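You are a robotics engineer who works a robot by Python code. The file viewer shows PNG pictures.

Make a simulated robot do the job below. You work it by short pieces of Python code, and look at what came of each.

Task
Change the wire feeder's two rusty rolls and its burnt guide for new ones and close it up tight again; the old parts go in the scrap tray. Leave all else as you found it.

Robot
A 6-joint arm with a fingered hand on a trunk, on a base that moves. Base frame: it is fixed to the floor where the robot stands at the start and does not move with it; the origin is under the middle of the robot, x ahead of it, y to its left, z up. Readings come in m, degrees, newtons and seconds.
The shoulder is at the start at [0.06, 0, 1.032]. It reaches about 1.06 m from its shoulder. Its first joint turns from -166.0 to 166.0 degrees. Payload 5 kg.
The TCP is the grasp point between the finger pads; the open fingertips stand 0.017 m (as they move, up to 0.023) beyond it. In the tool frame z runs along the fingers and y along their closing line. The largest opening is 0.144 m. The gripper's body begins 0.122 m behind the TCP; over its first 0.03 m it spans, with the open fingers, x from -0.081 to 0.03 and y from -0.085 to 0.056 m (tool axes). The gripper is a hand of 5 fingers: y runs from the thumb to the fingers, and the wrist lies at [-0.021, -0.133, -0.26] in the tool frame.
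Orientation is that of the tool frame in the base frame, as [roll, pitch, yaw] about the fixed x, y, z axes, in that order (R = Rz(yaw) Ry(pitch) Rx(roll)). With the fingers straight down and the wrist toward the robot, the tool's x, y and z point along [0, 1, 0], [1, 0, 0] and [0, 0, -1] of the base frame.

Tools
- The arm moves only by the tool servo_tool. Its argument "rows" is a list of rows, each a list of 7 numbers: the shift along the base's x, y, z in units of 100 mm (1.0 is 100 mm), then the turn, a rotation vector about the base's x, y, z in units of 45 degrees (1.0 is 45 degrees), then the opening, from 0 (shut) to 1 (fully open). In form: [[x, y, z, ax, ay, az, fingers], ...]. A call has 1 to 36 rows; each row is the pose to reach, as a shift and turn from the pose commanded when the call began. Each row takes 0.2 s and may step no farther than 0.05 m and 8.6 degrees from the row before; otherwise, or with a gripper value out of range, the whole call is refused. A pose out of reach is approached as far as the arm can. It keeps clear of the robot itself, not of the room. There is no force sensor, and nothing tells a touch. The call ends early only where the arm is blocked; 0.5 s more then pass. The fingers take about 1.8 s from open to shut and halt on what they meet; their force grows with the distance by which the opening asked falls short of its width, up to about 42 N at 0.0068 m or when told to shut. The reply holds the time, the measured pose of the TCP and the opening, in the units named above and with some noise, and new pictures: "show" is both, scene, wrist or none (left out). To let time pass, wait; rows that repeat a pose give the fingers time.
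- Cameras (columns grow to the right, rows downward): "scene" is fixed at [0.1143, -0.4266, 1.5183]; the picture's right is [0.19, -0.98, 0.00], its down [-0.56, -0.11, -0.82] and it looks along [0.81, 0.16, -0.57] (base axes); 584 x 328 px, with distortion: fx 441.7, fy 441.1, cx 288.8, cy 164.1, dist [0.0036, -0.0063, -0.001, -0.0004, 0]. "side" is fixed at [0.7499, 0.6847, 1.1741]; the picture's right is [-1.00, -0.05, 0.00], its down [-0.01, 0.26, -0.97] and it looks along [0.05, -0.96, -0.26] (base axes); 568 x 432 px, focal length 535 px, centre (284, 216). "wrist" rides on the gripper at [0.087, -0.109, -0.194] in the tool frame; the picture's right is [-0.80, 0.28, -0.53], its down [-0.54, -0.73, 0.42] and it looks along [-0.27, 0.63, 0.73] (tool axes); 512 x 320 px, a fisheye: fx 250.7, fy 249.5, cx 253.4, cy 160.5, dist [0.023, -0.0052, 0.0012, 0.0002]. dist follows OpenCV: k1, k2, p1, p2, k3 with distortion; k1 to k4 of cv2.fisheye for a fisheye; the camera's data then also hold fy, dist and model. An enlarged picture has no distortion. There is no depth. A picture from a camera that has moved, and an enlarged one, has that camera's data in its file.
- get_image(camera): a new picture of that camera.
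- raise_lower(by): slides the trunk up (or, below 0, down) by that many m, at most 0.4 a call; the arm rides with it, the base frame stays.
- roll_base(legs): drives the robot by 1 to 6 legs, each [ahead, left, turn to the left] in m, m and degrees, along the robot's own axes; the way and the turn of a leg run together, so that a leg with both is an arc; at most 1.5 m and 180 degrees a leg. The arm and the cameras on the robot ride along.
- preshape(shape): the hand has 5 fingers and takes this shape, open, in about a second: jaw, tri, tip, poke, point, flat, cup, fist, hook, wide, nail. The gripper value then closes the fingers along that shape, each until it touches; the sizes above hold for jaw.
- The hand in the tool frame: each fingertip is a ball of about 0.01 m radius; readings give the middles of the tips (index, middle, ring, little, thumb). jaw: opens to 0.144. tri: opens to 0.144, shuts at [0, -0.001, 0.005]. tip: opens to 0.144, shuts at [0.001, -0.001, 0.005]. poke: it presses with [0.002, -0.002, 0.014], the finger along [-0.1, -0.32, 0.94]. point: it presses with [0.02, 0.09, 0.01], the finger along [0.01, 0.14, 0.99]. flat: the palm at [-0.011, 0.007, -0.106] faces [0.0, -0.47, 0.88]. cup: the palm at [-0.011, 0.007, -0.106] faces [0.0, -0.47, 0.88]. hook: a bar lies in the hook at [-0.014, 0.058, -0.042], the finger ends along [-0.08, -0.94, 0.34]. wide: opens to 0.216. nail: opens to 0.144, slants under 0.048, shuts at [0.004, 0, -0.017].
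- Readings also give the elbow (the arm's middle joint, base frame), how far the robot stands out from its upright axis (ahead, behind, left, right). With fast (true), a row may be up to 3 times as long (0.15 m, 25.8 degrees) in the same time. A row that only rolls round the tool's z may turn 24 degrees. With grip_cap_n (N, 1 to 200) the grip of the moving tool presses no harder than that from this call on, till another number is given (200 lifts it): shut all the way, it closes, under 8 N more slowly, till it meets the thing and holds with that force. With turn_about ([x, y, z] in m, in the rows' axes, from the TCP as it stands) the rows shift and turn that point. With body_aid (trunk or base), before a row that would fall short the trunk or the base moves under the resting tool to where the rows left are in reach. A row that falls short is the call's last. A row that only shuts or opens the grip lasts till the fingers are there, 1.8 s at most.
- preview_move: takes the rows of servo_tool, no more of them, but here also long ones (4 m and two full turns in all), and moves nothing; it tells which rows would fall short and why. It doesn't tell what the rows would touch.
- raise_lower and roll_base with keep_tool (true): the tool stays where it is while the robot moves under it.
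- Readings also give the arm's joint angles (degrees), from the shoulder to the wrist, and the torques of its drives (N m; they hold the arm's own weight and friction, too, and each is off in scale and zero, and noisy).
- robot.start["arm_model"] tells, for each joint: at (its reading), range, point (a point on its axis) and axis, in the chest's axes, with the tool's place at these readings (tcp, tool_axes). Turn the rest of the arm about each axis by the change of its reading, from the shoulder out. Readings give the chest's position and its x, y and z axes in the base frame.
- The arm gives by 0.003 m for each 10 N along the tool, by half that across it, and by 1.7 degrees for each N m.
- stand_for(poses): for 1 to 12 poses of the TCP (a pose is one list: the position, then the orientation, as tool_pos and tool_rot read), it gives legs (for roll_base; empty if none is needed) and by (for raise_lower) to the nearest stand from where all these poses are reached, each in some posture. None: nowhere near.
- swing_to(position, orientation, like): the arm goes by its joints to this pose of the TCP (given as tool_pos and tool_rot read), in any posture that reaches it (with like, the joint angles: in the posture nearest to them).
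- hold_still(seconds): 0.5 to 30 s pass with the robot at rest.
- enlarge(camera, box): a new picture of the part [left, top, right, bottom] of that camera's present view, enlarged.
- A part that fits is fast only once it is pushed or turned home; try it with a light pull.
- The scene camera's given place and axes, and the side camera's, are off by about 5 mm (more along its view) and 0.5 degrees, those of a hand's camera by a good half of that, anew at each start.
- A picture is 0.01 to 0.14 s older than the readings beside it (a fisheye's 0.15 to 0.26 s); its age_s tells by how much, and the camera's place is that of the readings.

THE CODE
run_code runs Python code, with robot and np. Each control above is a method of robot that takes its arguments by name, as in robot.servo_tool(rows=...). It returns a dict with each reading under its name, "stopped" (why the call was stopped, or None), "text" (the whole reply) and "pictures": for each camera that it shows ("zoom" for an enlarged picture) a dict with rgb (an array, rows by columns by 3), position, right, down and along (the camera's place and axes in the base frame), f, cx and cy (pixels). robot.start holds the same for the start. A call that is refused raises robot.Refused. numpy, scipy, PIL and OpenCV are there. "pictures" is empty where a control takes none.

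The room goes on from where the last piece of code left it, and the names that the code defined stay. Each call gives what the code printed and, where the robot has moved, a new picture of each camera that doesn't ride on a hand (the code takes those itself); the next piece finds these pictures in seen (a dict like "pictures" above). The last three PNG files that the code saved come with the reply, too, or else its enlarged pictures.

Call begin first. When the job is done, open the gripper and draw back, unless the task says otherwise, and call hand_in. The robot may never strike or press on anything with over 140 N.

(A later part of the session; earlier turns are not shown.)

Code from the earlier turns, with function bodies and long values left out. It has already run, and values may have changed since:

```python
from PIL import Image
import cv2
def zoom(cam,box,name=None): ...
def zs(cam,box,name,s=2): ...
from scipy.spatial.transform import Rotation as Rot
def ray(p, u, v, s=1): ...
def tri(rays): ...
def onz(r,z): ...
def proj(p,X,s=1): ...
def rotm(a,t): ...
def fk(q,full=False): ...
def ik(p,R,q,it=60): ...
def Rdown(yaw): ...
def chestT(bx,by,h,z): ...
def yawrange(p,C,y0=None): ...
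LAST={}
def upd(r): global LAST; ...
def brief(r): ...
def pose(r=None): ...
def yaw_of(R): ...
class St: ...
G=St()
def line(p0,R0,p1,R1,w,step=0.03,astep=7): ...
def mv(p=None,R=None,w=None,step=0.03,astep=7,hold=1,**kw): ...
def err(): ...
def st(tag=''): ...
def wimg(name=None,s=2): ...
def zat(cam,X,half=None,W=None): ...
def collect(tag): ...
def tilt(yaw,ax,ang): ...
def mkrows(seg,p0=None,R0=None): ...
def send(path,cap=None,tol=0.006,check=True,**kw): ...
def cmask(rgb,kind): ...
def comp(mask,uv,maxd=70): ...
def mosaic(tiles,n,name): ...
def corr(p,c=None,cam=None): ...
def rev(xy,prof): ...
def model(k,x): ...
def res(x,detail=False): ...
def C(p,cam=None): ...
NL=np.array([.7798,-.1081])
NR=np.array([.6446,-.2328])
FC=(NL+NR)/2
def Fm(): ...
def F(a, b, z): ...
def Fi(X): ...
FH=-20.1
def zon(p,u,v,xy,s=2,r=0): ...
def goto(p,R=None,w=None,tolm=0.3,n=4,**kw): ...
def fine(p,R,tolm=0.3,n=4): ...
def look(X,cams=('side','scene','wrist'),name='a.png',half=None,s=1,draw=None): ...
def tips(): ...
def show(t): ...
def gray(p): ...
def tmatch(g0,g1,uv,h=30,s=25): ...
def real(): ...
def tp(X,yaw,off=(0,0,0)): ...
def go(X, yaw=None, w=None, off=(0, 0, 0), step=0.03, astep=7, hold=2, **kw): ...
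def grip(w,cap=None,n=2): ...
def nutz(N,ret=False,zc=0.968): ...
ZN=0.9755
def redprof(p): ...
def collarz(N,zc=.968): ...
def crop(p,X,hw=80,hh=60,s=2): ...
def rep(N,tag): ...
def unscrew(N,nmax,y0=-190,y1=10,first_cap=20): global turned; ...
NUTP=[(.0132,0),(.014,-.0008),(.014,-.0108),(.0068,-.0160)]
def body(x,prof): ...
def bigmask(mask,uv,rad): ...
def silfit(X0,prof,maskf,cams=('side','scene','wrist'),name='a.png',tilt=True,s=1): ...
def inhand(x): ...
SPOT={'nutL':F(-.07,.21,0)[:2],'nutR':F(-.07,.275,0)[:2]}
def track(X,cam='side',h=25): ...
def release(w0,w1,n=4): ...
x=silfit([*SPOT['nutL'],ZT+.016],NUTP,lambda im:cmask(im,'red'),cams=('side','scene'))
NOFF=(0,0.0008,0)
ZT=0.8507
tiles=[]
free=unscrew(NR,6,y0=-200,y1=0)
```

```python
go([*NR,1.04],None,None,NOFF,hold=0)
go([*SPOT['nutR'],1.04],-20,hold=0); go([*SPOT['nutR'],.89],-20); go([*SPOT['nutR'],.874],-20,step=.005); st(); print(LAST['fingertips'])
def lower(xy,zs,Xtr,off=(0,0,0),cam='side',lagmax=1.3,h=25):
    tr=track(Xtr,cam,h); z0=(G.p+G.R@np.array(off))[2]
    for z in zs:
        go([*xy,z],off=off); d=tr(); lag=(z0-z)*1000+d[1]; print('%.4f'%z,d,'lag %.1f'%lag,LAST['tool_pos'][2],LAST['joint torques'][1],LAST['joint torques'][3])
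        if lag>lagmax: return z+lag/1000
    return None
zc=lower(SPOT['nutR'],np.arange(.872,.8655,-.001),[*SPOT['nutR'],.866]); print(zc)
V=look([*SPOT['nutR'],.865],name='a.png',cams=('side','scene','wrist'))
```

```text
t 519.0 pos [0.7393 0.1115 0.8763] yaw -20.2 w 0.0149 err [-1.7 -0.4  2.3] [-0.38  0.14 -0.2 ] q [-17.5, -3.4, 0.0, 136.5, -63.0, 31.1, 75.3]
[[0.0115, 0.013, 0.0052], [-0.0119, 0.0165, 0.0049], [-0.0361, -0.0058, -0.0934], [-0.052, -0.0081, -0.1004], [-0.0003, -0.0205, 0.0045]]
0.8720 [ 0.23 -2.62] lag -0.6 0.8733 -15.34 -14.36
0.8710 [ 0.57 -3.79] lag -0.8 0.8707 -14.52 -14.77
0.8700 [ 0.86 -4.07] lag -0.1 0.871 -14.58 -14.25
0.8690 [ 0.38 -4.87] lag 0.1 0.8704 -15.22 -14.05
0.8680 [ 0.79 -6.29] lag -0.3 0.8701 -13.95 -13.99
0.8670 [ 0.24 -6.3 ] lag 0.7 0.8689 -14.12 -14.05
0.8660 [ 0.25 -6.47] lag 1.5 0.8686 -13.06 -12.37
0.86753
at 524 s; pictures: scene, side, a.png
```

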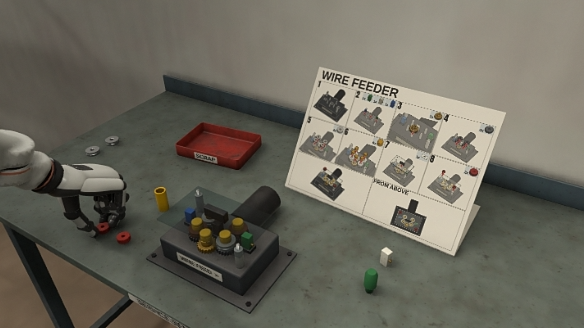

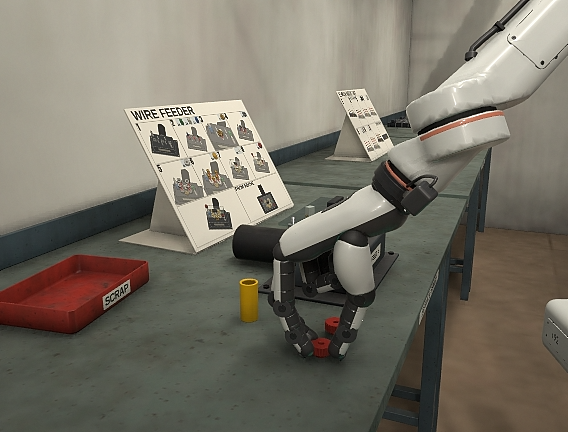

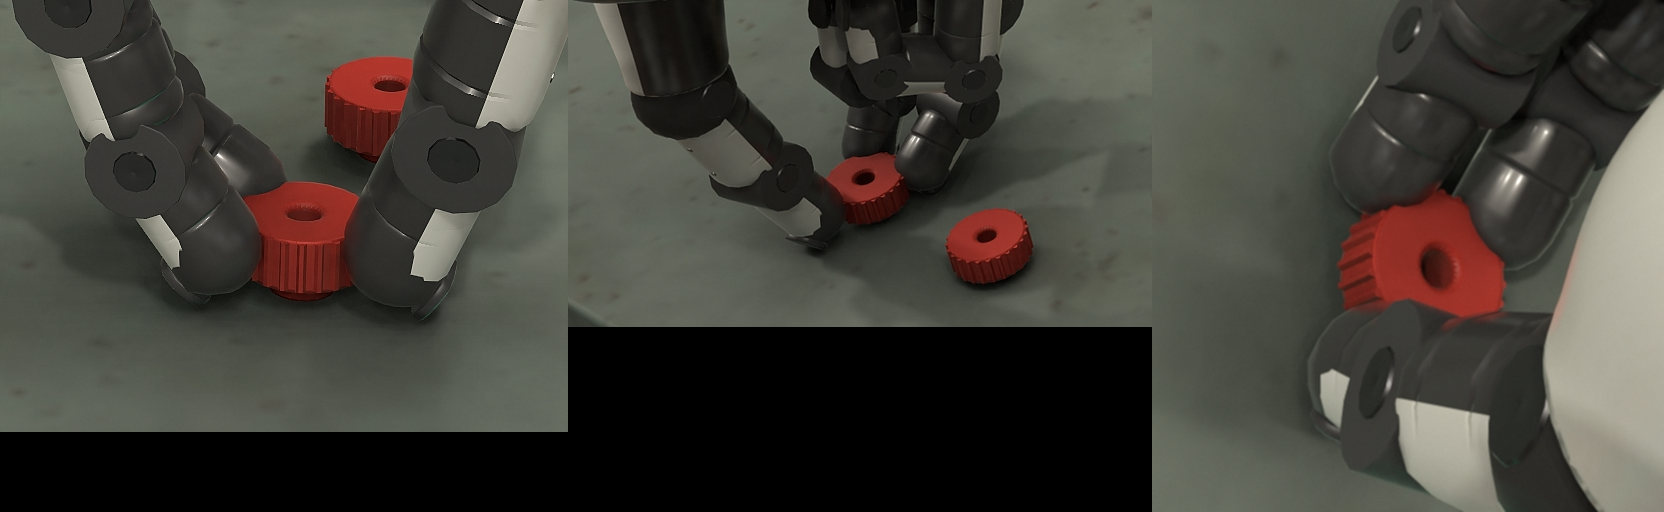

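```python
go([*SPOT['nutR'],.8678]); print(release(.016,.038))
go([*SPOT['nutR'],.90],step=.008); st(); go([*SPOT['nutR'],1.03]); st()
x=silfit([*SPOT['nutR'],ZT+.016],NUTP,lambda im:cmask(im,'red'),cams=('side','scene')); print(x[:3],np.degrees(x[3:]),SPOT['nutR']); NUTR_REST=x[:3].copy()
def resync(n=6,amp=.004,apply=True):
    b=G.p.copy(); E=[];A=[]
    D=[(1,0,0),(-1,0,0),(0,1,0),(0,-1,0),(0,0,1),(0,0,0),(.7,.7,.5),(-.7,-.7,.5),(.7,-.7,1),(-.7,.7,0)]
    for d in D[:n]:
        send([(b+np.array(d)*amp,G.R,G.w)]*3,check=False); e=err(); E.append(e[0]); A.append(e[1])
    E=np.array(E); print('resync mean',E.mean(0).round(2),'sd',E.std(0).round(2),'rot',np.mean(A,0).round(2))
    if apply:
        G.p=G.p+E.mean(0)/1000; G.R=Rot.from_rotvec(np.mean(A,0),degrees=True).as_matrix()@G.R
    send([(b,Rdown(G.yaw),G.w)]*2,check=False)
go(F(0,0,1.03),FH,0.03); resync(10)
```

```text
0.037
 t 528.4 pos [0.739  0.1117 0.901 ] yaw -20.2 w 0.037 err [-2.  -0.2  1. ] [-0.41  0.04 -0.2 ] q [-17.5, -6.6, 0.0, 135.4, -57.6, 34.2, 67.5]
 t 530.0 pos [0.7403 0.1093 1.0297] yaw -20.2 w 0.0371 err [-0.7 -2.6 -0.3] [-0.41  0.04 -0.2 ] q [-17.3, -15.7, 0.0, 124.0, -45.3, 52.8, 40.4]
[0.7386 0.1066 0.8669] [-0.4209 -0.0703] [0.741  0.1119]
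resync mean [-1.82 -0.85  0.15] sd [0.73 0.81 0.93] rot [-0.36  0.11 -0.01]
at 541 s; pictures: scene, side, a.png
```

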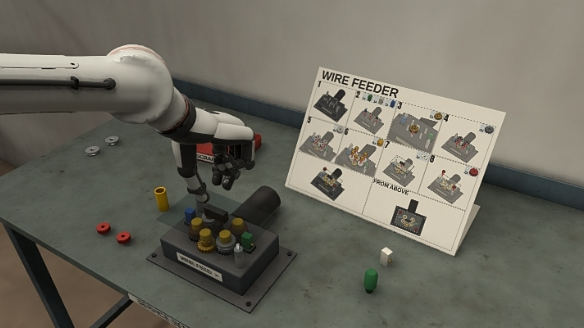

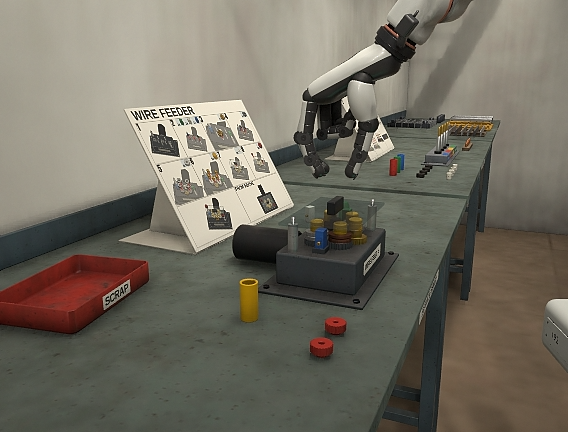

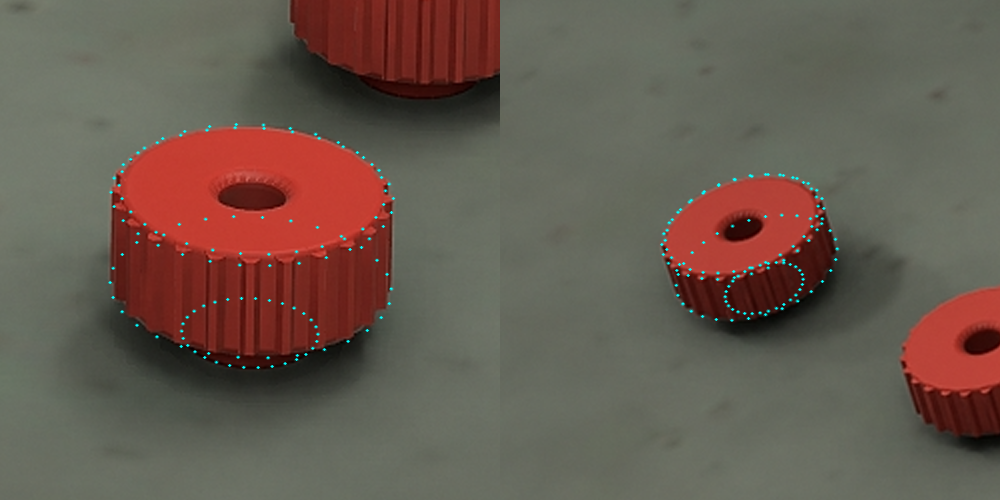

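```python
print(LAST['chest position'],LAST['robot x, y, heading'])
go(F(0,0,1.0),FH,0.028); go(F(0,0,.977),step=.006); st(); print(LAST['fingertips'])
V=look(F(0,0,.97),name='a.png',cams=('side','scene','wrist'),draw=[tips()[[0,1,4]]])
def covershots():
    return {k:C(zat(c,X)) for k,c,X in (('sL','side',[*NL,.96]),('sR','side',[*NR,.96]),('cL','scene',[*NL,.96]),('cR','scene',[*NR,.96]),('cFL','scene',F(-.06,.098,.957)),('cBR','scene',F(.06,-.098,.957)))}
COV0=covershots()
print(grip(0,cap=20)); print(LAST['fingertips']); st()
V=look(F(0,0,.97),name='b.png',cams=('side','scene','wrist'),draw=[tips()[[0,1,4]]])
```

```text
[0.2188, 0.035, 1.032] [0.2222, 0.0318, -0.0]
 t 543.0 pos [ 0.7122 -0.1712  0.9781] yaw -20.1 w 0.0283 err [ 0.  -0.8  1.1] [ 0.21 -0.29 -0.  ] q [31.0, -11.8, 0.0, 128.4, 6.8, 31.9, -30.1]
[[0.0119, 0.0244, 0.0055], [-0.0118, 0.0243, 0.0048], [-0.0347, -0.0102, -0.0788], [-0.0519, -0.0112, -0.088], [0.0006, -0.0247, 0.0037]]
0.0089
[[0.0118, 0.013, 0.0058], [-0.0139, 0.0129, 0.005], [-0.035, -0.0091, -0.089], [-0.0504, -0.0086, -0.0979], [0.0001, -0.0165, 0.0043]]
 t 544.9 pos [ 0.7122 -0.1711  0.9778] yaw -20.1 w 0.0089 err [ 0.  -0.7  0.8] [ 0.21 -0.29 -0.  ] q [31.0, -11.8, 0.0, 128.5, 7.0, 31.8, -30.1]
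at 545 s; pictures: scene, side, a.png, b.png
```

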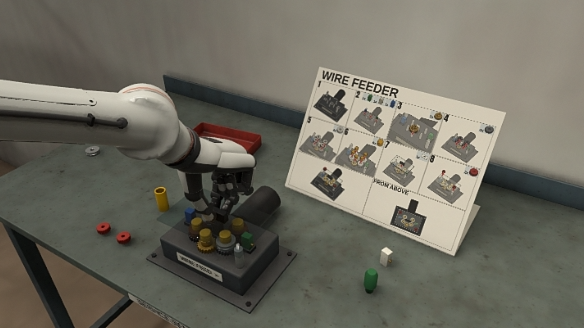

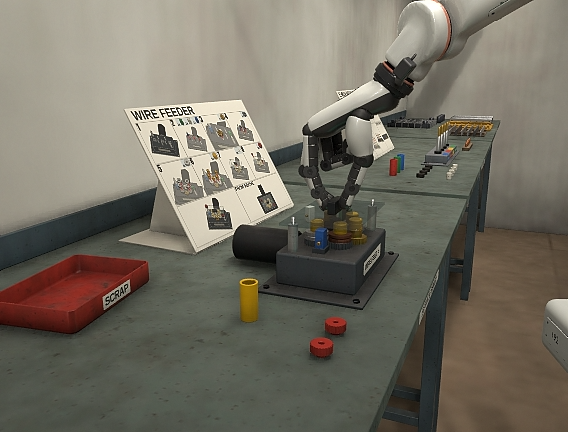

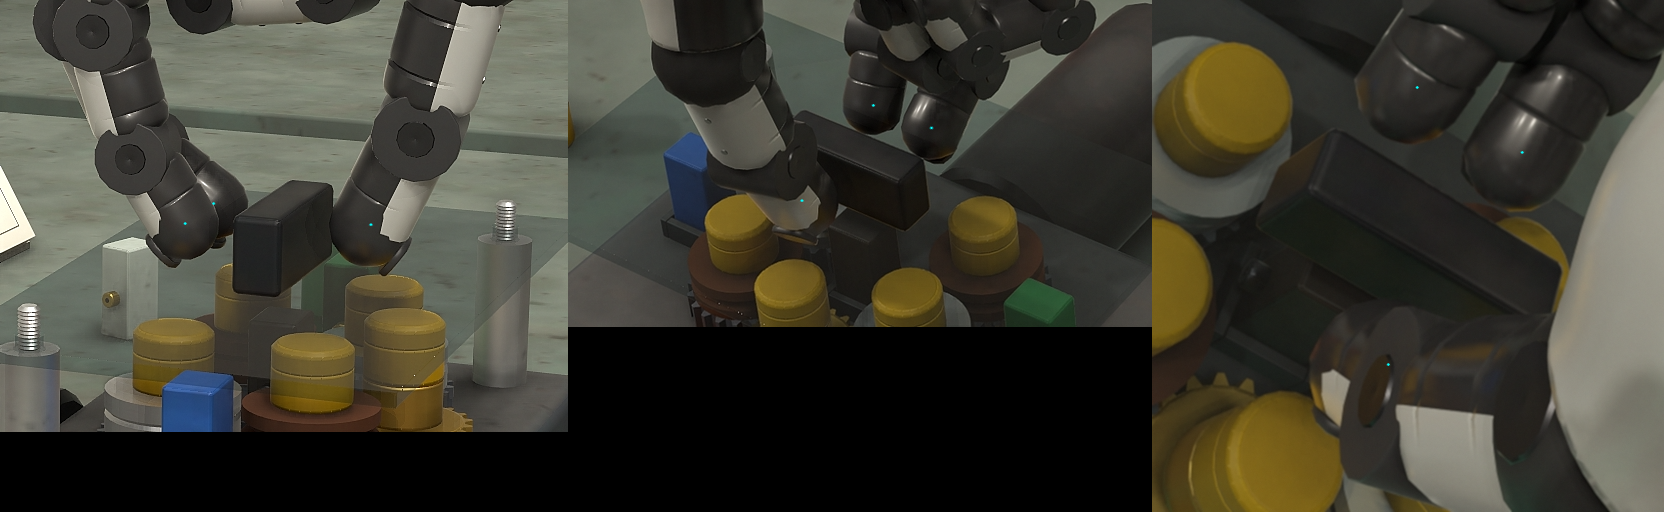

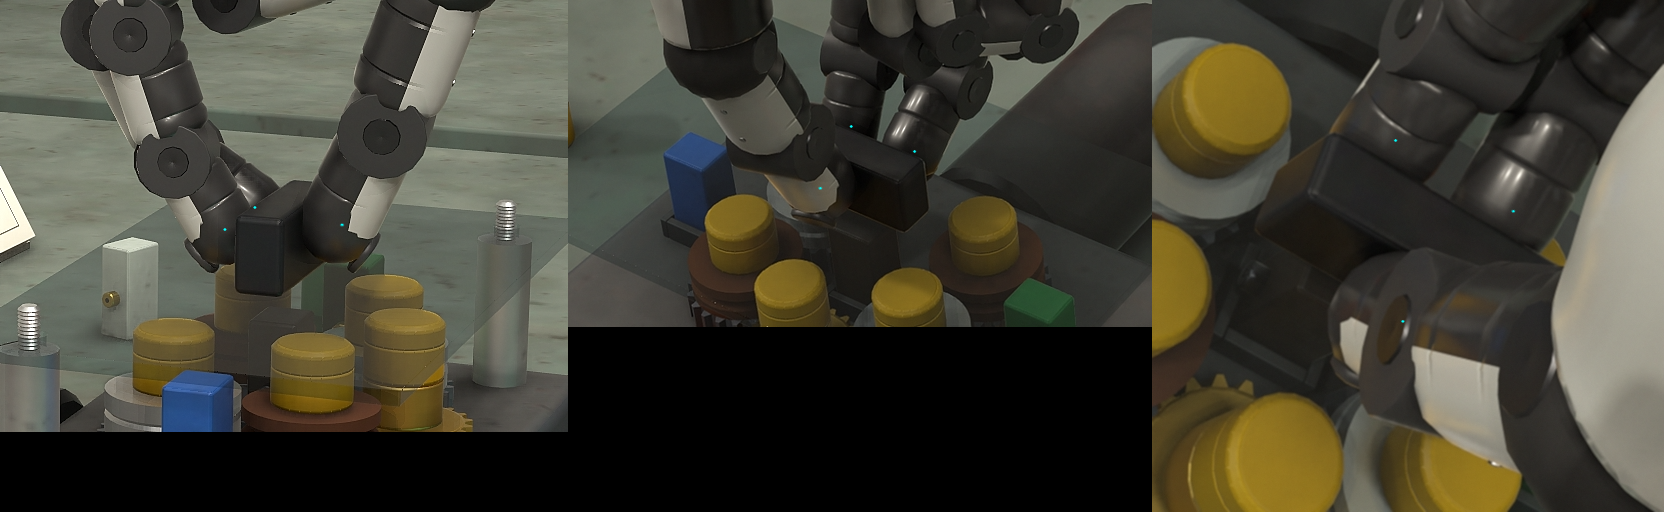

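```python
for z in (.980,.984,.988,.993):
    go(F(0,0,z),step=.002); print(z,LAST['joint torques'],LAST['grip_width'],err()[0])
go(F(0,0,1.0),step=.003)
V=look(F(0,0,.975),name='v',cams=('side','scene'),half=dict(side=62,scene=62),s=2)
```

```text
0.98 [-0.67, -13.75, 1.82, -17.45, 0.59, -1.46, -0.25] 0.0089 [ 0.7  -0.95  0.9 ]
0.984 [0.09, -14.44, 1.89, -17.33, 0.7, -1.42, -0.27] 0.0089 [ 0.8  -0.25  0.3 ]
0.988 [-0.33, -13.73, 2.01, -17.59, 0.36, -1.88, -0.31] 0.0089 [-0.9  -0.05 -0.7 ]
0.993 [-1.62, -14.03, 1.9, -17.9, 0.89, -1.74, -0.23] 0.009 [-0.6   0.05 -0.8 ]
at 550 s; pictures: scene, side, v0.png, v1.png
```

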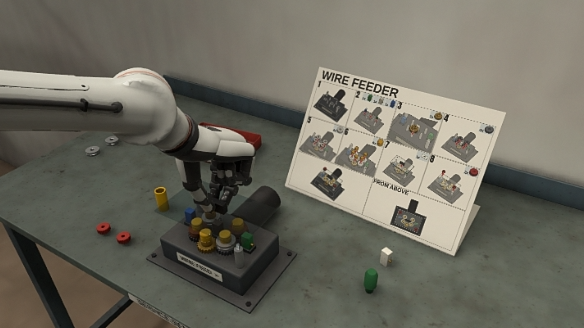

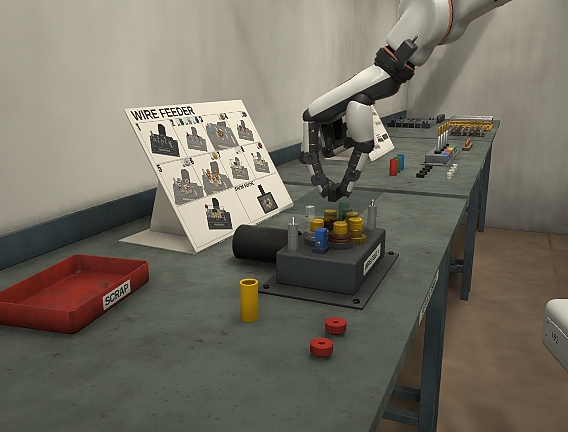

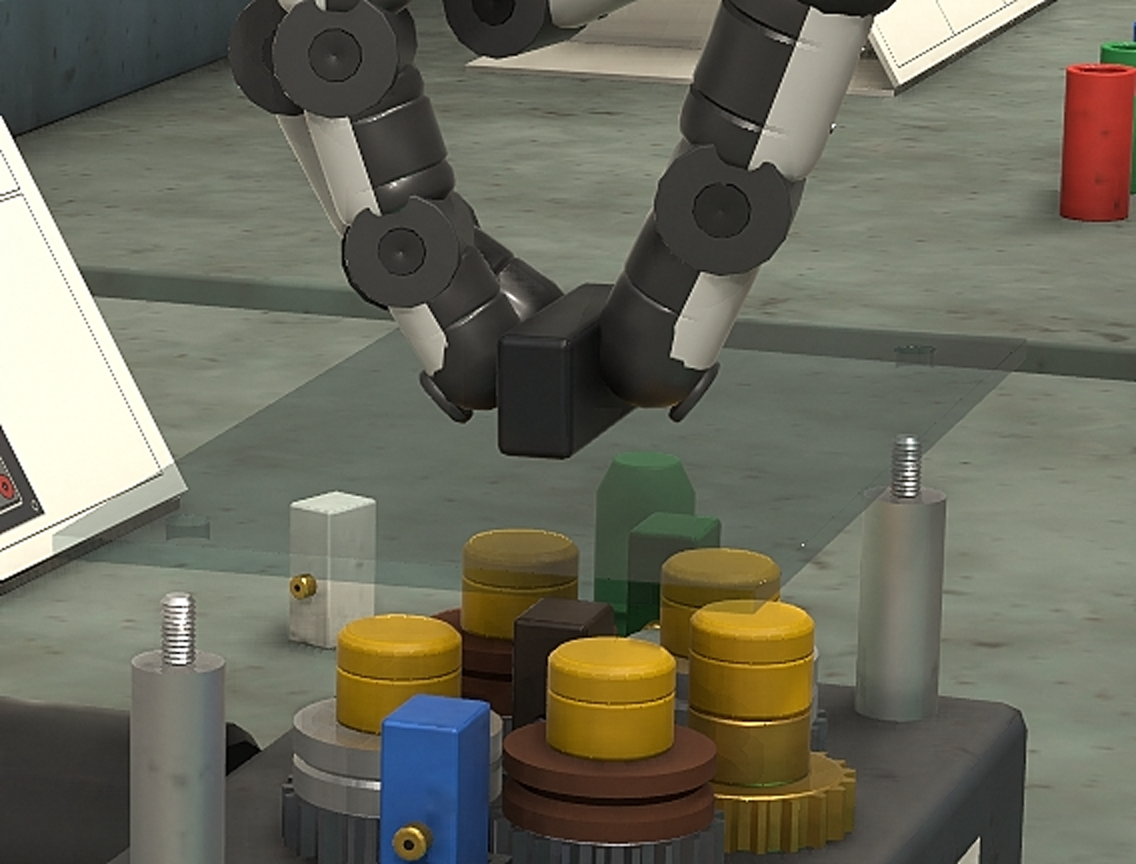

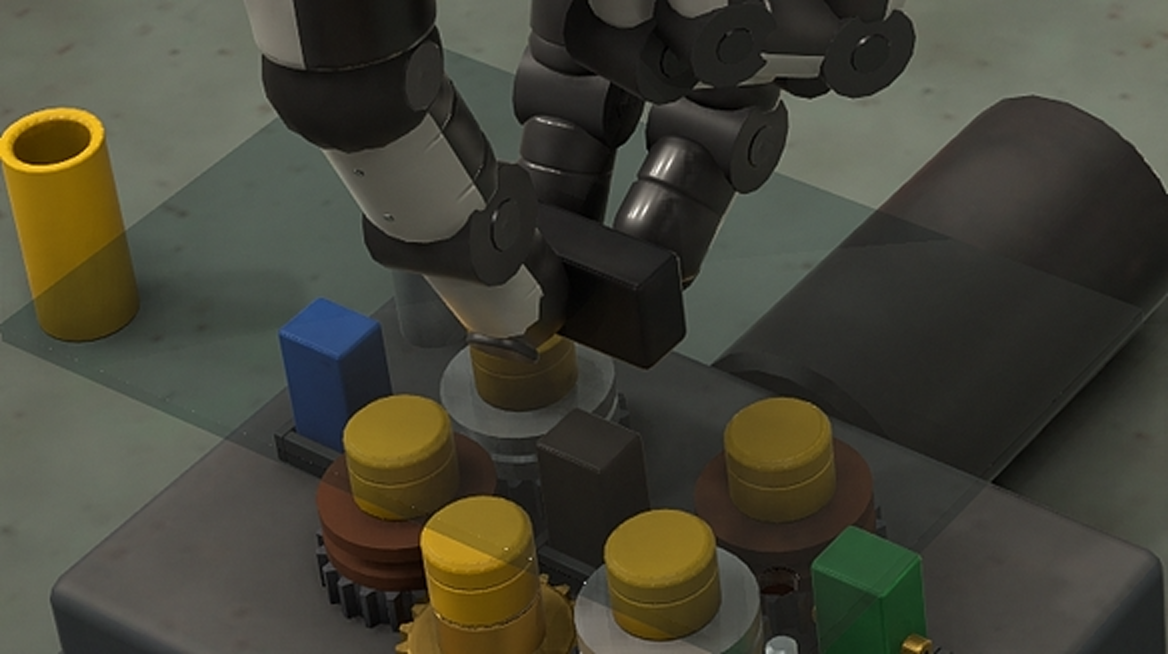

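```python
SPOT['cover']=F(-.035,.47,0)[:2]
go(F(0,0,1.03),hold=0); go([*SPOT['cover'],1.03],step=.025,hold=0); go([*SPOT['cover'],.89],step=.02); go([*SPOT['cover'],.881],step=.004); st()
V=look([*SPOT['cover'],.875],name='a.png',cams=('scene','wrist'),half=dict(scene=60))
zc=lower(SPOT['cover'],np.arange(.879,.8695,-.001),[*(SPOT['cover']+Fm()@[0,-.02]),.873],cam='scene',lagmax=1.6,h=18); print(zc)
```

```text
t 559.0 pos [0.8401 0.2824 0.8803] yaw -20.2 w 0.0081 err [-0.8 -0.6 -0.7] [ 0.15 -0.16 -0.1 ] q [-32.5, 19.2, 0.0, 107.2, -60.2, 46.1, 75.1]
0.8790 [ 2.27 -0.62] lag 1.4 0.8797 -24.64 -15.29
0.8780 [ 1.54 -1.16] lag 1.8 0.879 -24.94 -15.39
0.87984
at 560 s; pictures: scene, side, a.png
```

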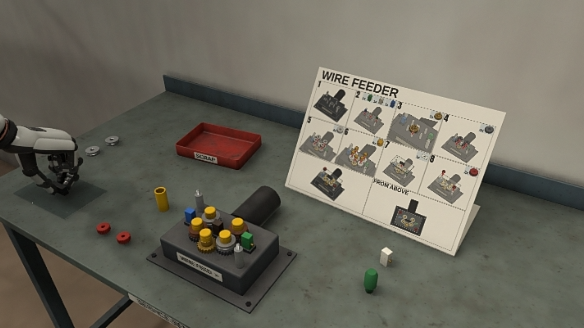

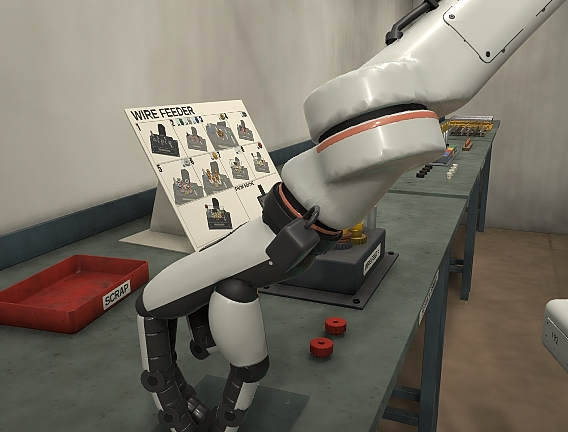

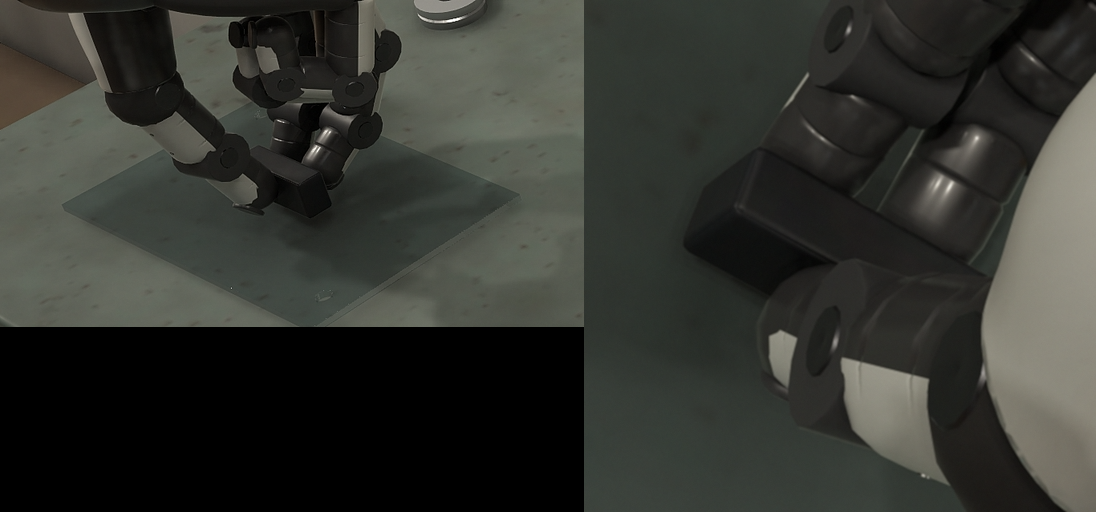

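```python
zc=lower(SPOT['cover'],np.arange(.877,.8715,-.001),[*(SPOT['cover']+Fm()@[0,-.02]),.871],cam='scene',lagmax=3,h=18); print(zc)
V=look([*SPOT['cover'],.865],name='v',cams=('scene','side'),half=dict(scene=60,side=70),s=2)
```

```text
0.8770 [ 0.25 -2.32] lag -1.3 0.8775 -24.88 -15.82
0.8760 [ 0.71 -2.82] lag -0.8 0.877 -24.3 -14.85
0.8750 [ 1.15 -3.33] lag -0.3 0.8753 -24.74 -14.99
0.8740 [ 0.7  -4.09] lag -0.1 0.8752 -24.69 -15.22
0.8730 [ 0.53 -4.52] lag 0.5 0.8744 -23.09 -14.61
0.8720 [ 0.52 -4.52] lag 1.5 0.8744 -22.35 -14.01
None
at 565 s; pictures: scene, side, v0.png
```

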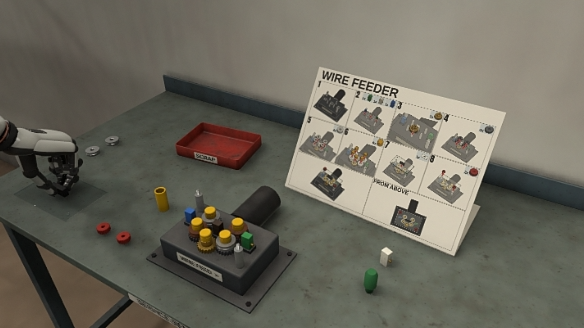

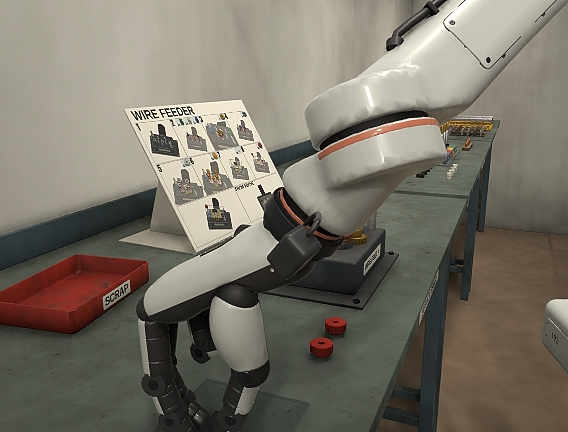

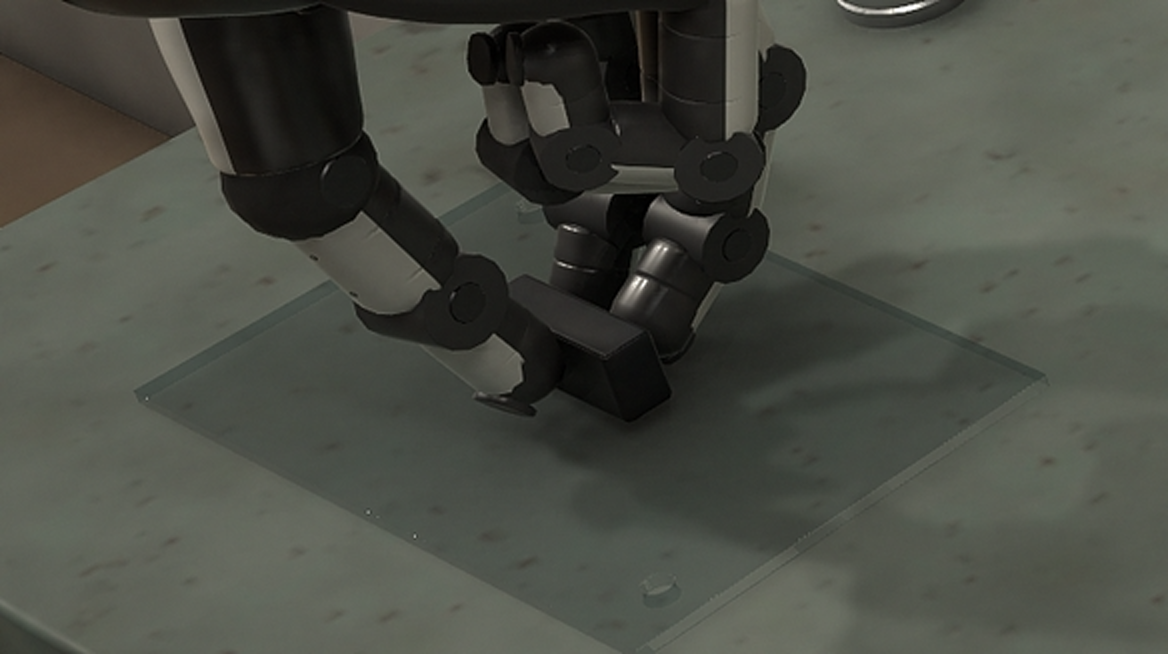

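```python
go([*SPOT['cover'],.8735]); print(release(.010,.03)); go([*SPOT['cover'],.91],step=.008,hold=0); go([*SPOT['cover'],1.03])
upd(robot.preshape(shape='tip')); G.w=0.03; grip(0.03)
COVREST=C(zat('scene',[*SPOT['cover'],.86],half=60))
def camover(X,yaw,z):
    R=Rdown(yaw); c=R@np.array([.087,-.109,-.194]); return np.r_[np.array(X[:2])-c[:2],z]
def ortho(p,c,z,half=.06,n=900,half2=None):
    # top view in the feeder's frame: up = toward the wall
    h2=half2 or half; m=int(n*h2/half)
    B,A=np.meshgrid(c[1]+np.linspace(half,-half,n),c[0]+np.linspace(h2,-h2,m))
    P=np.c_[FC+np.stack([A.ravel(),B.ravel()],1)@Fm().T,np.full(A.size,z)]
    uv=proj(p,P).astype(np.float32).reshape(m,n,2); return cv2.remap(p['rgb'],uv[...,0],uv[...,1],cv2.INTER_CUBIC)
go(camover(F(0.0,0.0,0),-20,1.04)+[-.02,.02,0],-20); upd(robot.hold_still(seconds=.5)); st()
W=wimg('a.png'); p=zat('wrist',F(0,0,.94),half=60); Image.fromarray(ortho(C(p),(0,0),.947,.09,1200,.06)).save('b.png')
```

```text
0.028
 t 580.0 pos [ 0.7637 -0.2688  1.0411] yaw -20.2 w 0.0266 err [-1.2  0.7  1.1] [ 0.25 -0.2  -0.2 ] q [38.3, 1.0, 0.0, 106.2, 6.3, 44.9, -40.4]
at 580 s; pictures: scene, side, a.png, b.png
```

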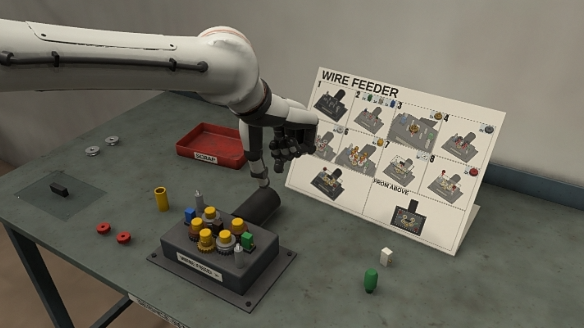

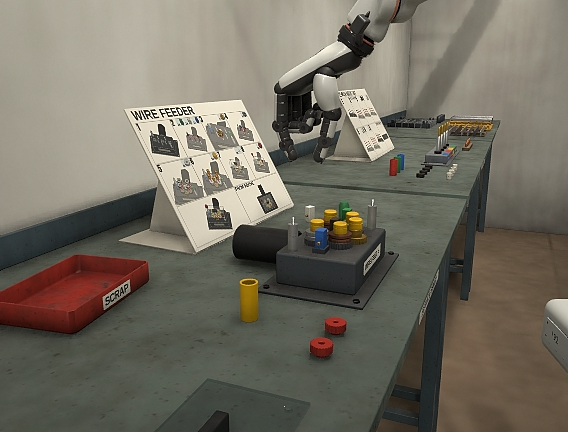

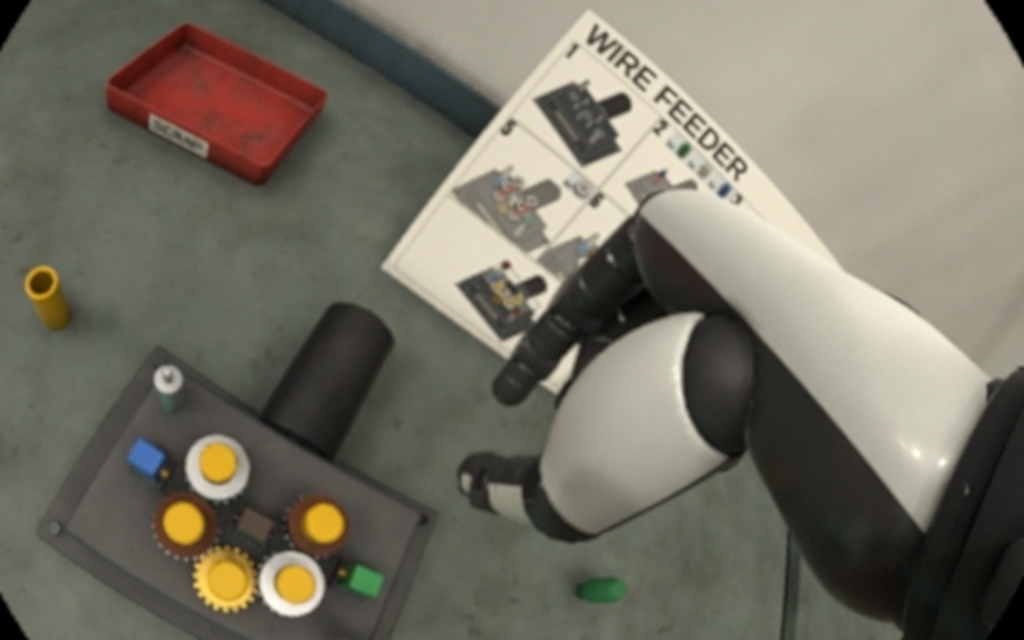

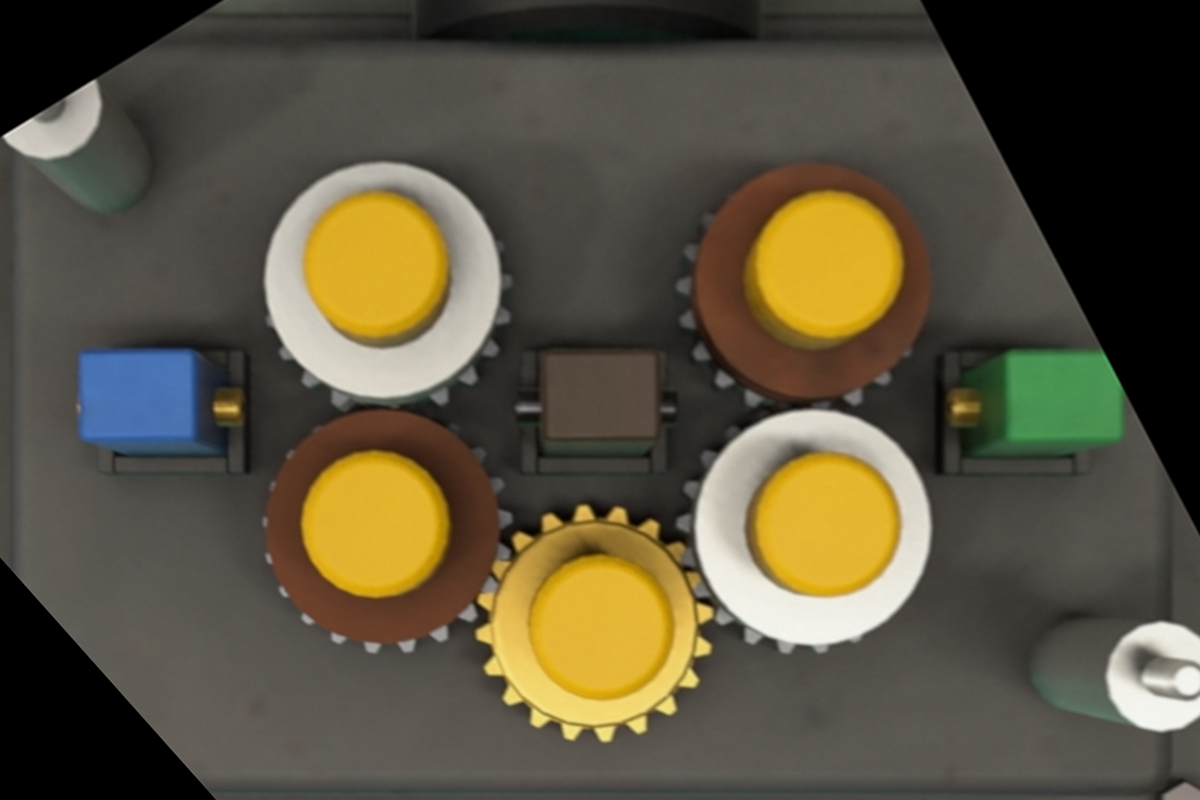

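```python
YG=FH-90
go(F(0,0,1.03),-60,0.024,hold=0); go(F(0,0,1.0),YG,0.024); resync(8,.003)
go(F(0,0,.972),step=.008); st(); print(LAST['fingertips'][0],LAST['fingertips'][4])
def boxpts(c,ha,hb,z0,z1,yaw=None,n=8):
    P=[]
    cs=[(-ha,-hb),(ha,-hb),(ha,hb),(-ha,hb)]
    M=Fm() if yaw is None else rotm(np.array([0,0,1.]),np.radians(yaw))[:2,:2]
    for i in range(4):
        p,q=np.array(cs[i]),np.array(cs[(i+1)%4])
        for t in np.linspace(0,1,n,endpoint=False):
            for z in (z0,z1): P.append(np.r_[np.array(c[:2])+M@(p+(q-p)*t),z])
    return np.array(P)
def tipsc(): return (np.array(LAST['fingertips'])@G.R.T+G.p)[[0,4]]
V=look(F(0,0,.955),name='v',s=2,draw=[tipsc(),boxpts(FC,.007,.009,.947,.947)])
```

```text
resync mean [0.1  0.15 0.37] sd [0.38 0.84 0.69] rot [-0.27 -0.26 -0.28]
 t 591.4 pos [ 0.7118 -0.17    0.9725] yaw -109.9 w 0.0227 err [-0.4  0.4  0.5] [ 0.25 -0.2   0.2 ] q [9.1, 6.3, 0.0, 109.9, -63.8, 89.6, 87.8]
[0.0009, 0.0224, 0.0055] [-0.0005, -0.0242, 0.0042]
at 591 s; pictures: scene, side, v0.png, v1.png, v2.png
```

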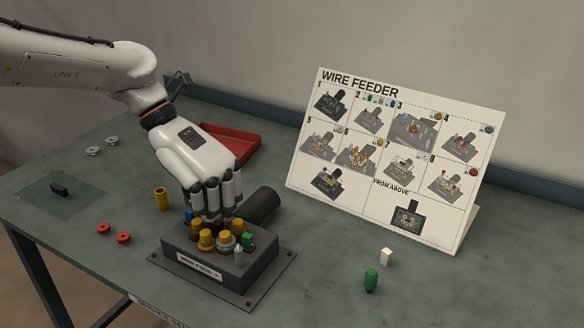

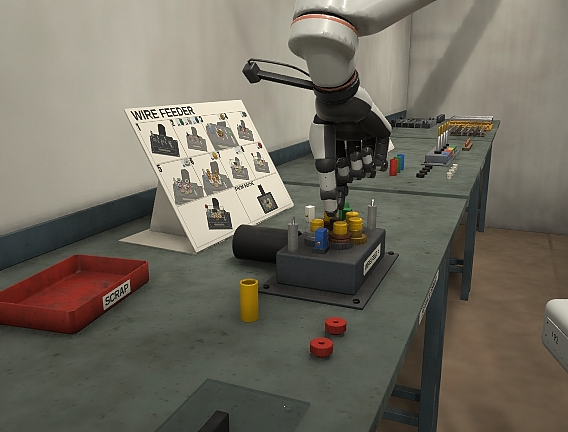

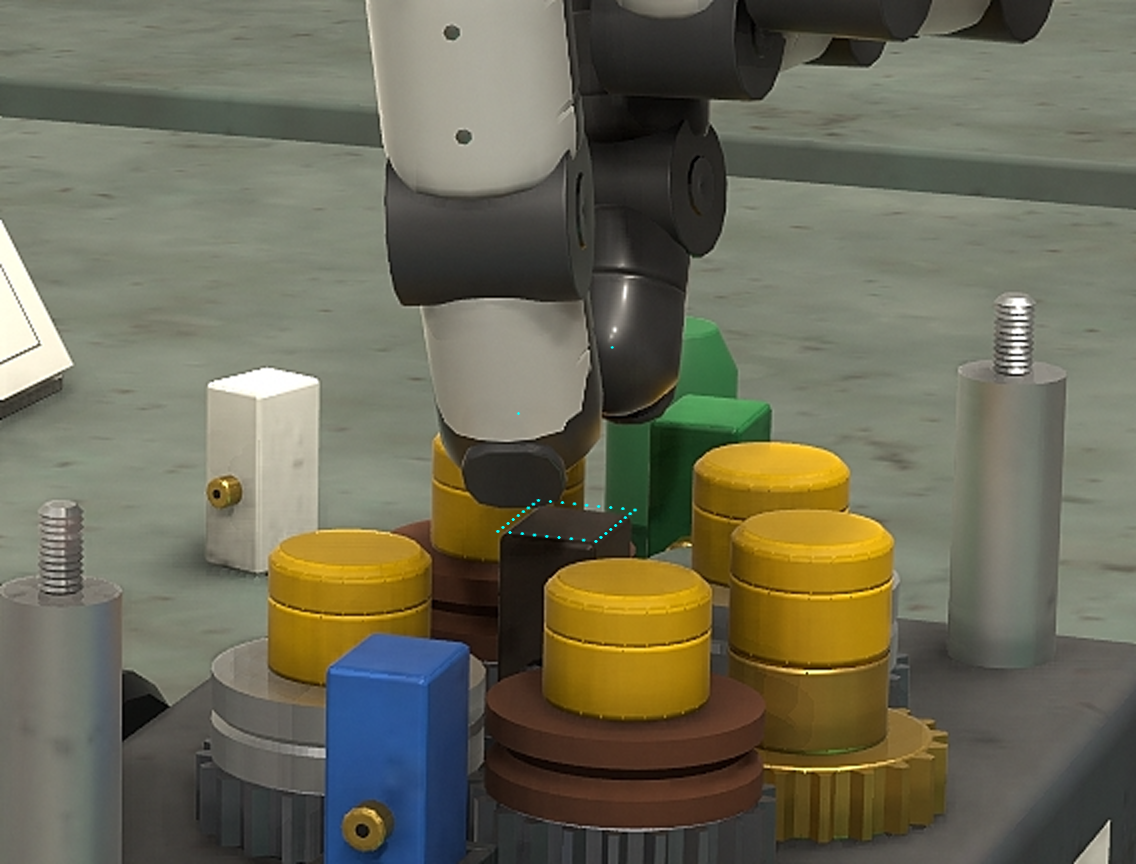

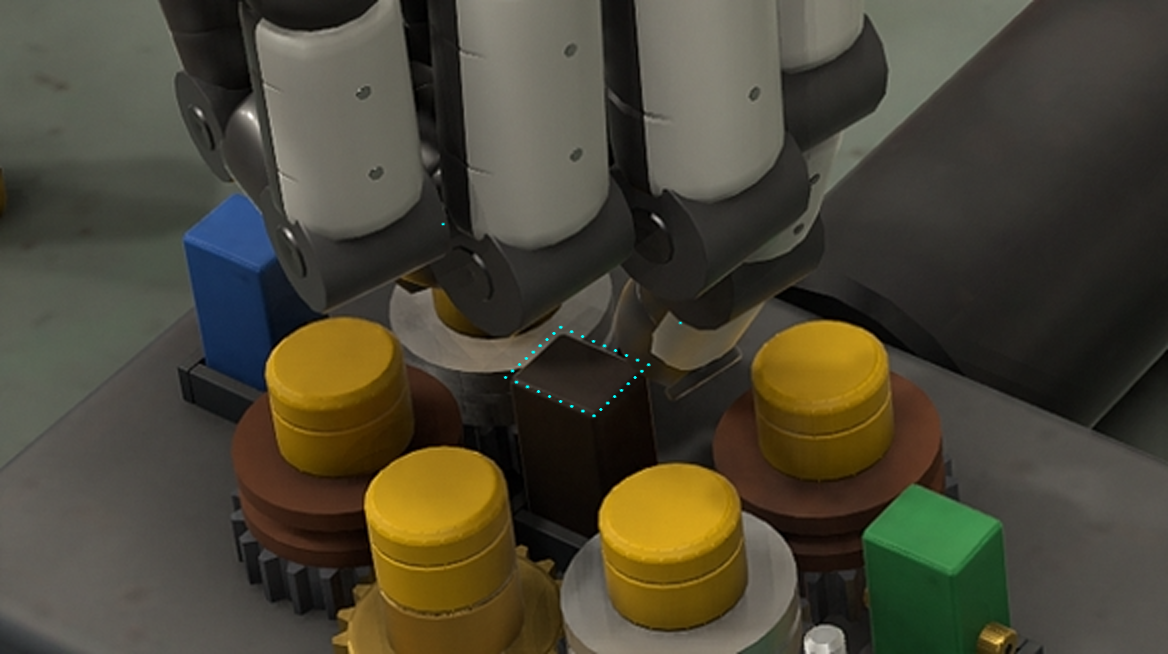

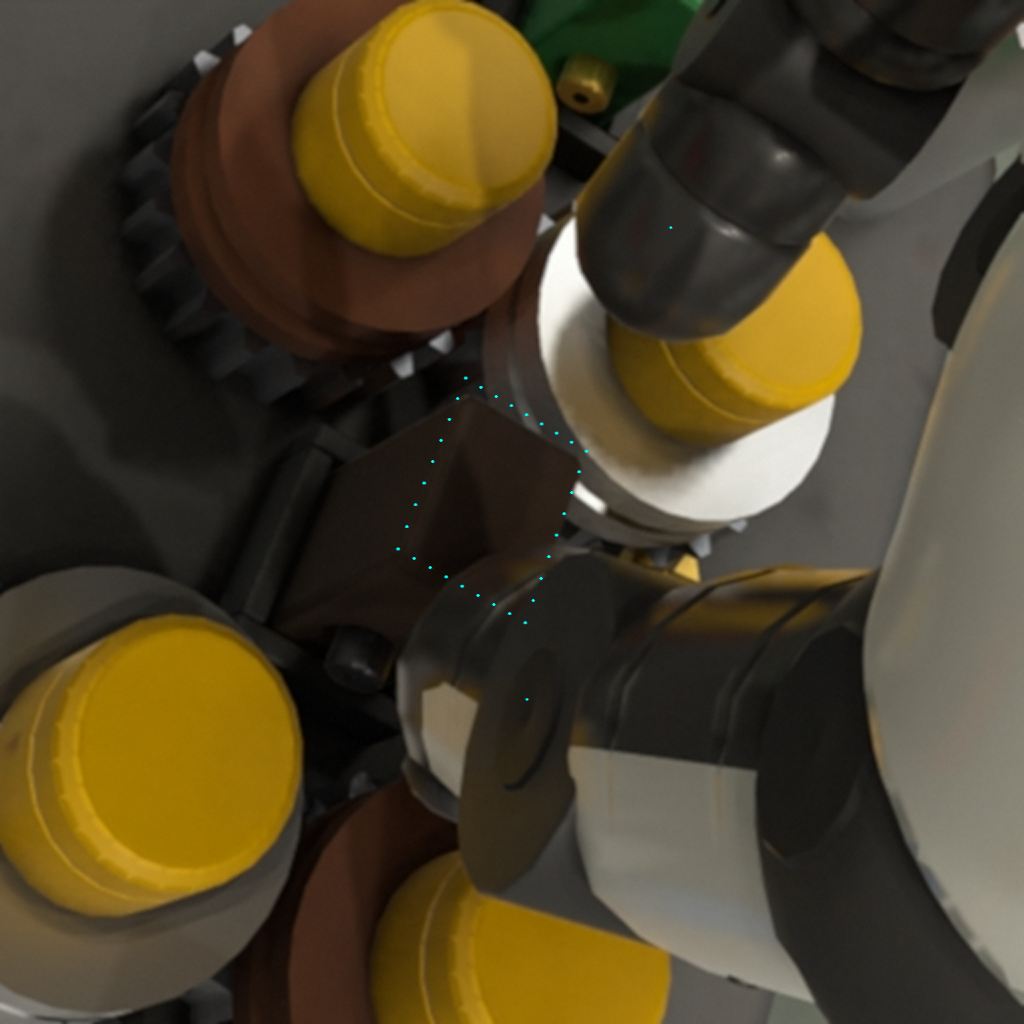

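```python
TOFF=(0,-0.0007,0)
print(grip(0.0215,n=4),LAST['fingertips'][0],LAST['fingertips'][4])
def down(xy,zs,off=(0,0,0),n=2):
    for z in zs:
        go([*xy[:2],z],off=off,step=.004,hold=n); print('%.4f'%z,'err',err()[0].round(1),'w',LAST['grip_width'],'tq',LAST['joint torques'],LAST['fingertips'][0],LAST['fingertips'][4])
down(FC,(.964,.958,.954,.951,.949,.9475),TOFF)
V=look(F(0,0,.945),name='v',s=2,draw=[tipsc()])
```

```text
0.0208 [0.001, 0.0213, 0.0054] [-0.0004, -0.0226, 0.0036]
0.9640 err [-0.2  0.3  0.8] w 0.0208 tq [-0.57, -19.21, 1.54, -13.66, -2.08, 0.08, -0.18] [0.001, 0.0213, 0.0054] [-0.0004, -0.0226, 0.0036]
0.9580 err [ 0.6 -0.6  0.3] w 0.0208 tq [-0.85, -18.41, 2.15, -13.93, -1.91, 0.06, -0.23] [0.001, 0.0213, 0.0054] [-0.0004, -0.0226, 0.0036]
0.9540 err [ 1.1  0.2 -0.3] w 0.0208 tq [-1.21, -19.19, 1.87, -14.34, -2.01, 0.14, -0.12] [0.001, 0.0213, 0.0054] [-0.0004, -0.0226, 0.0036]
0.9510 err [-0.9 -1.   0.5] w 0.0206 tq [-0.44, -18.63, 1.83, -13.95, -2.07, 0.15, -0.08] [0.001, 0.0213, 0.0054] [-0.0004, -0.0226, 0.0036]
0.9490 err [-0.4 -0.5  1.8] w 0.0208 tq [-0.7, -17.73, 2.11, -12.79, -1.66, -0.04, -0.22] [0.001, 0.0199, 0.0063] [-0.0004, -0.0226, 0.0036]
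0.9475 err [-0.4 -0.8  3.1] w 0.0205 tq [-1.28, -16.13, 2.25, -12.29, -1.36, 0.09, -0.23] [0.001, 0.0199, 0.0063] [-0.0004, -0.0226, 0.0036]
at 597 s; pictures: scene, side, v0.png, v1.png, v2.png
```

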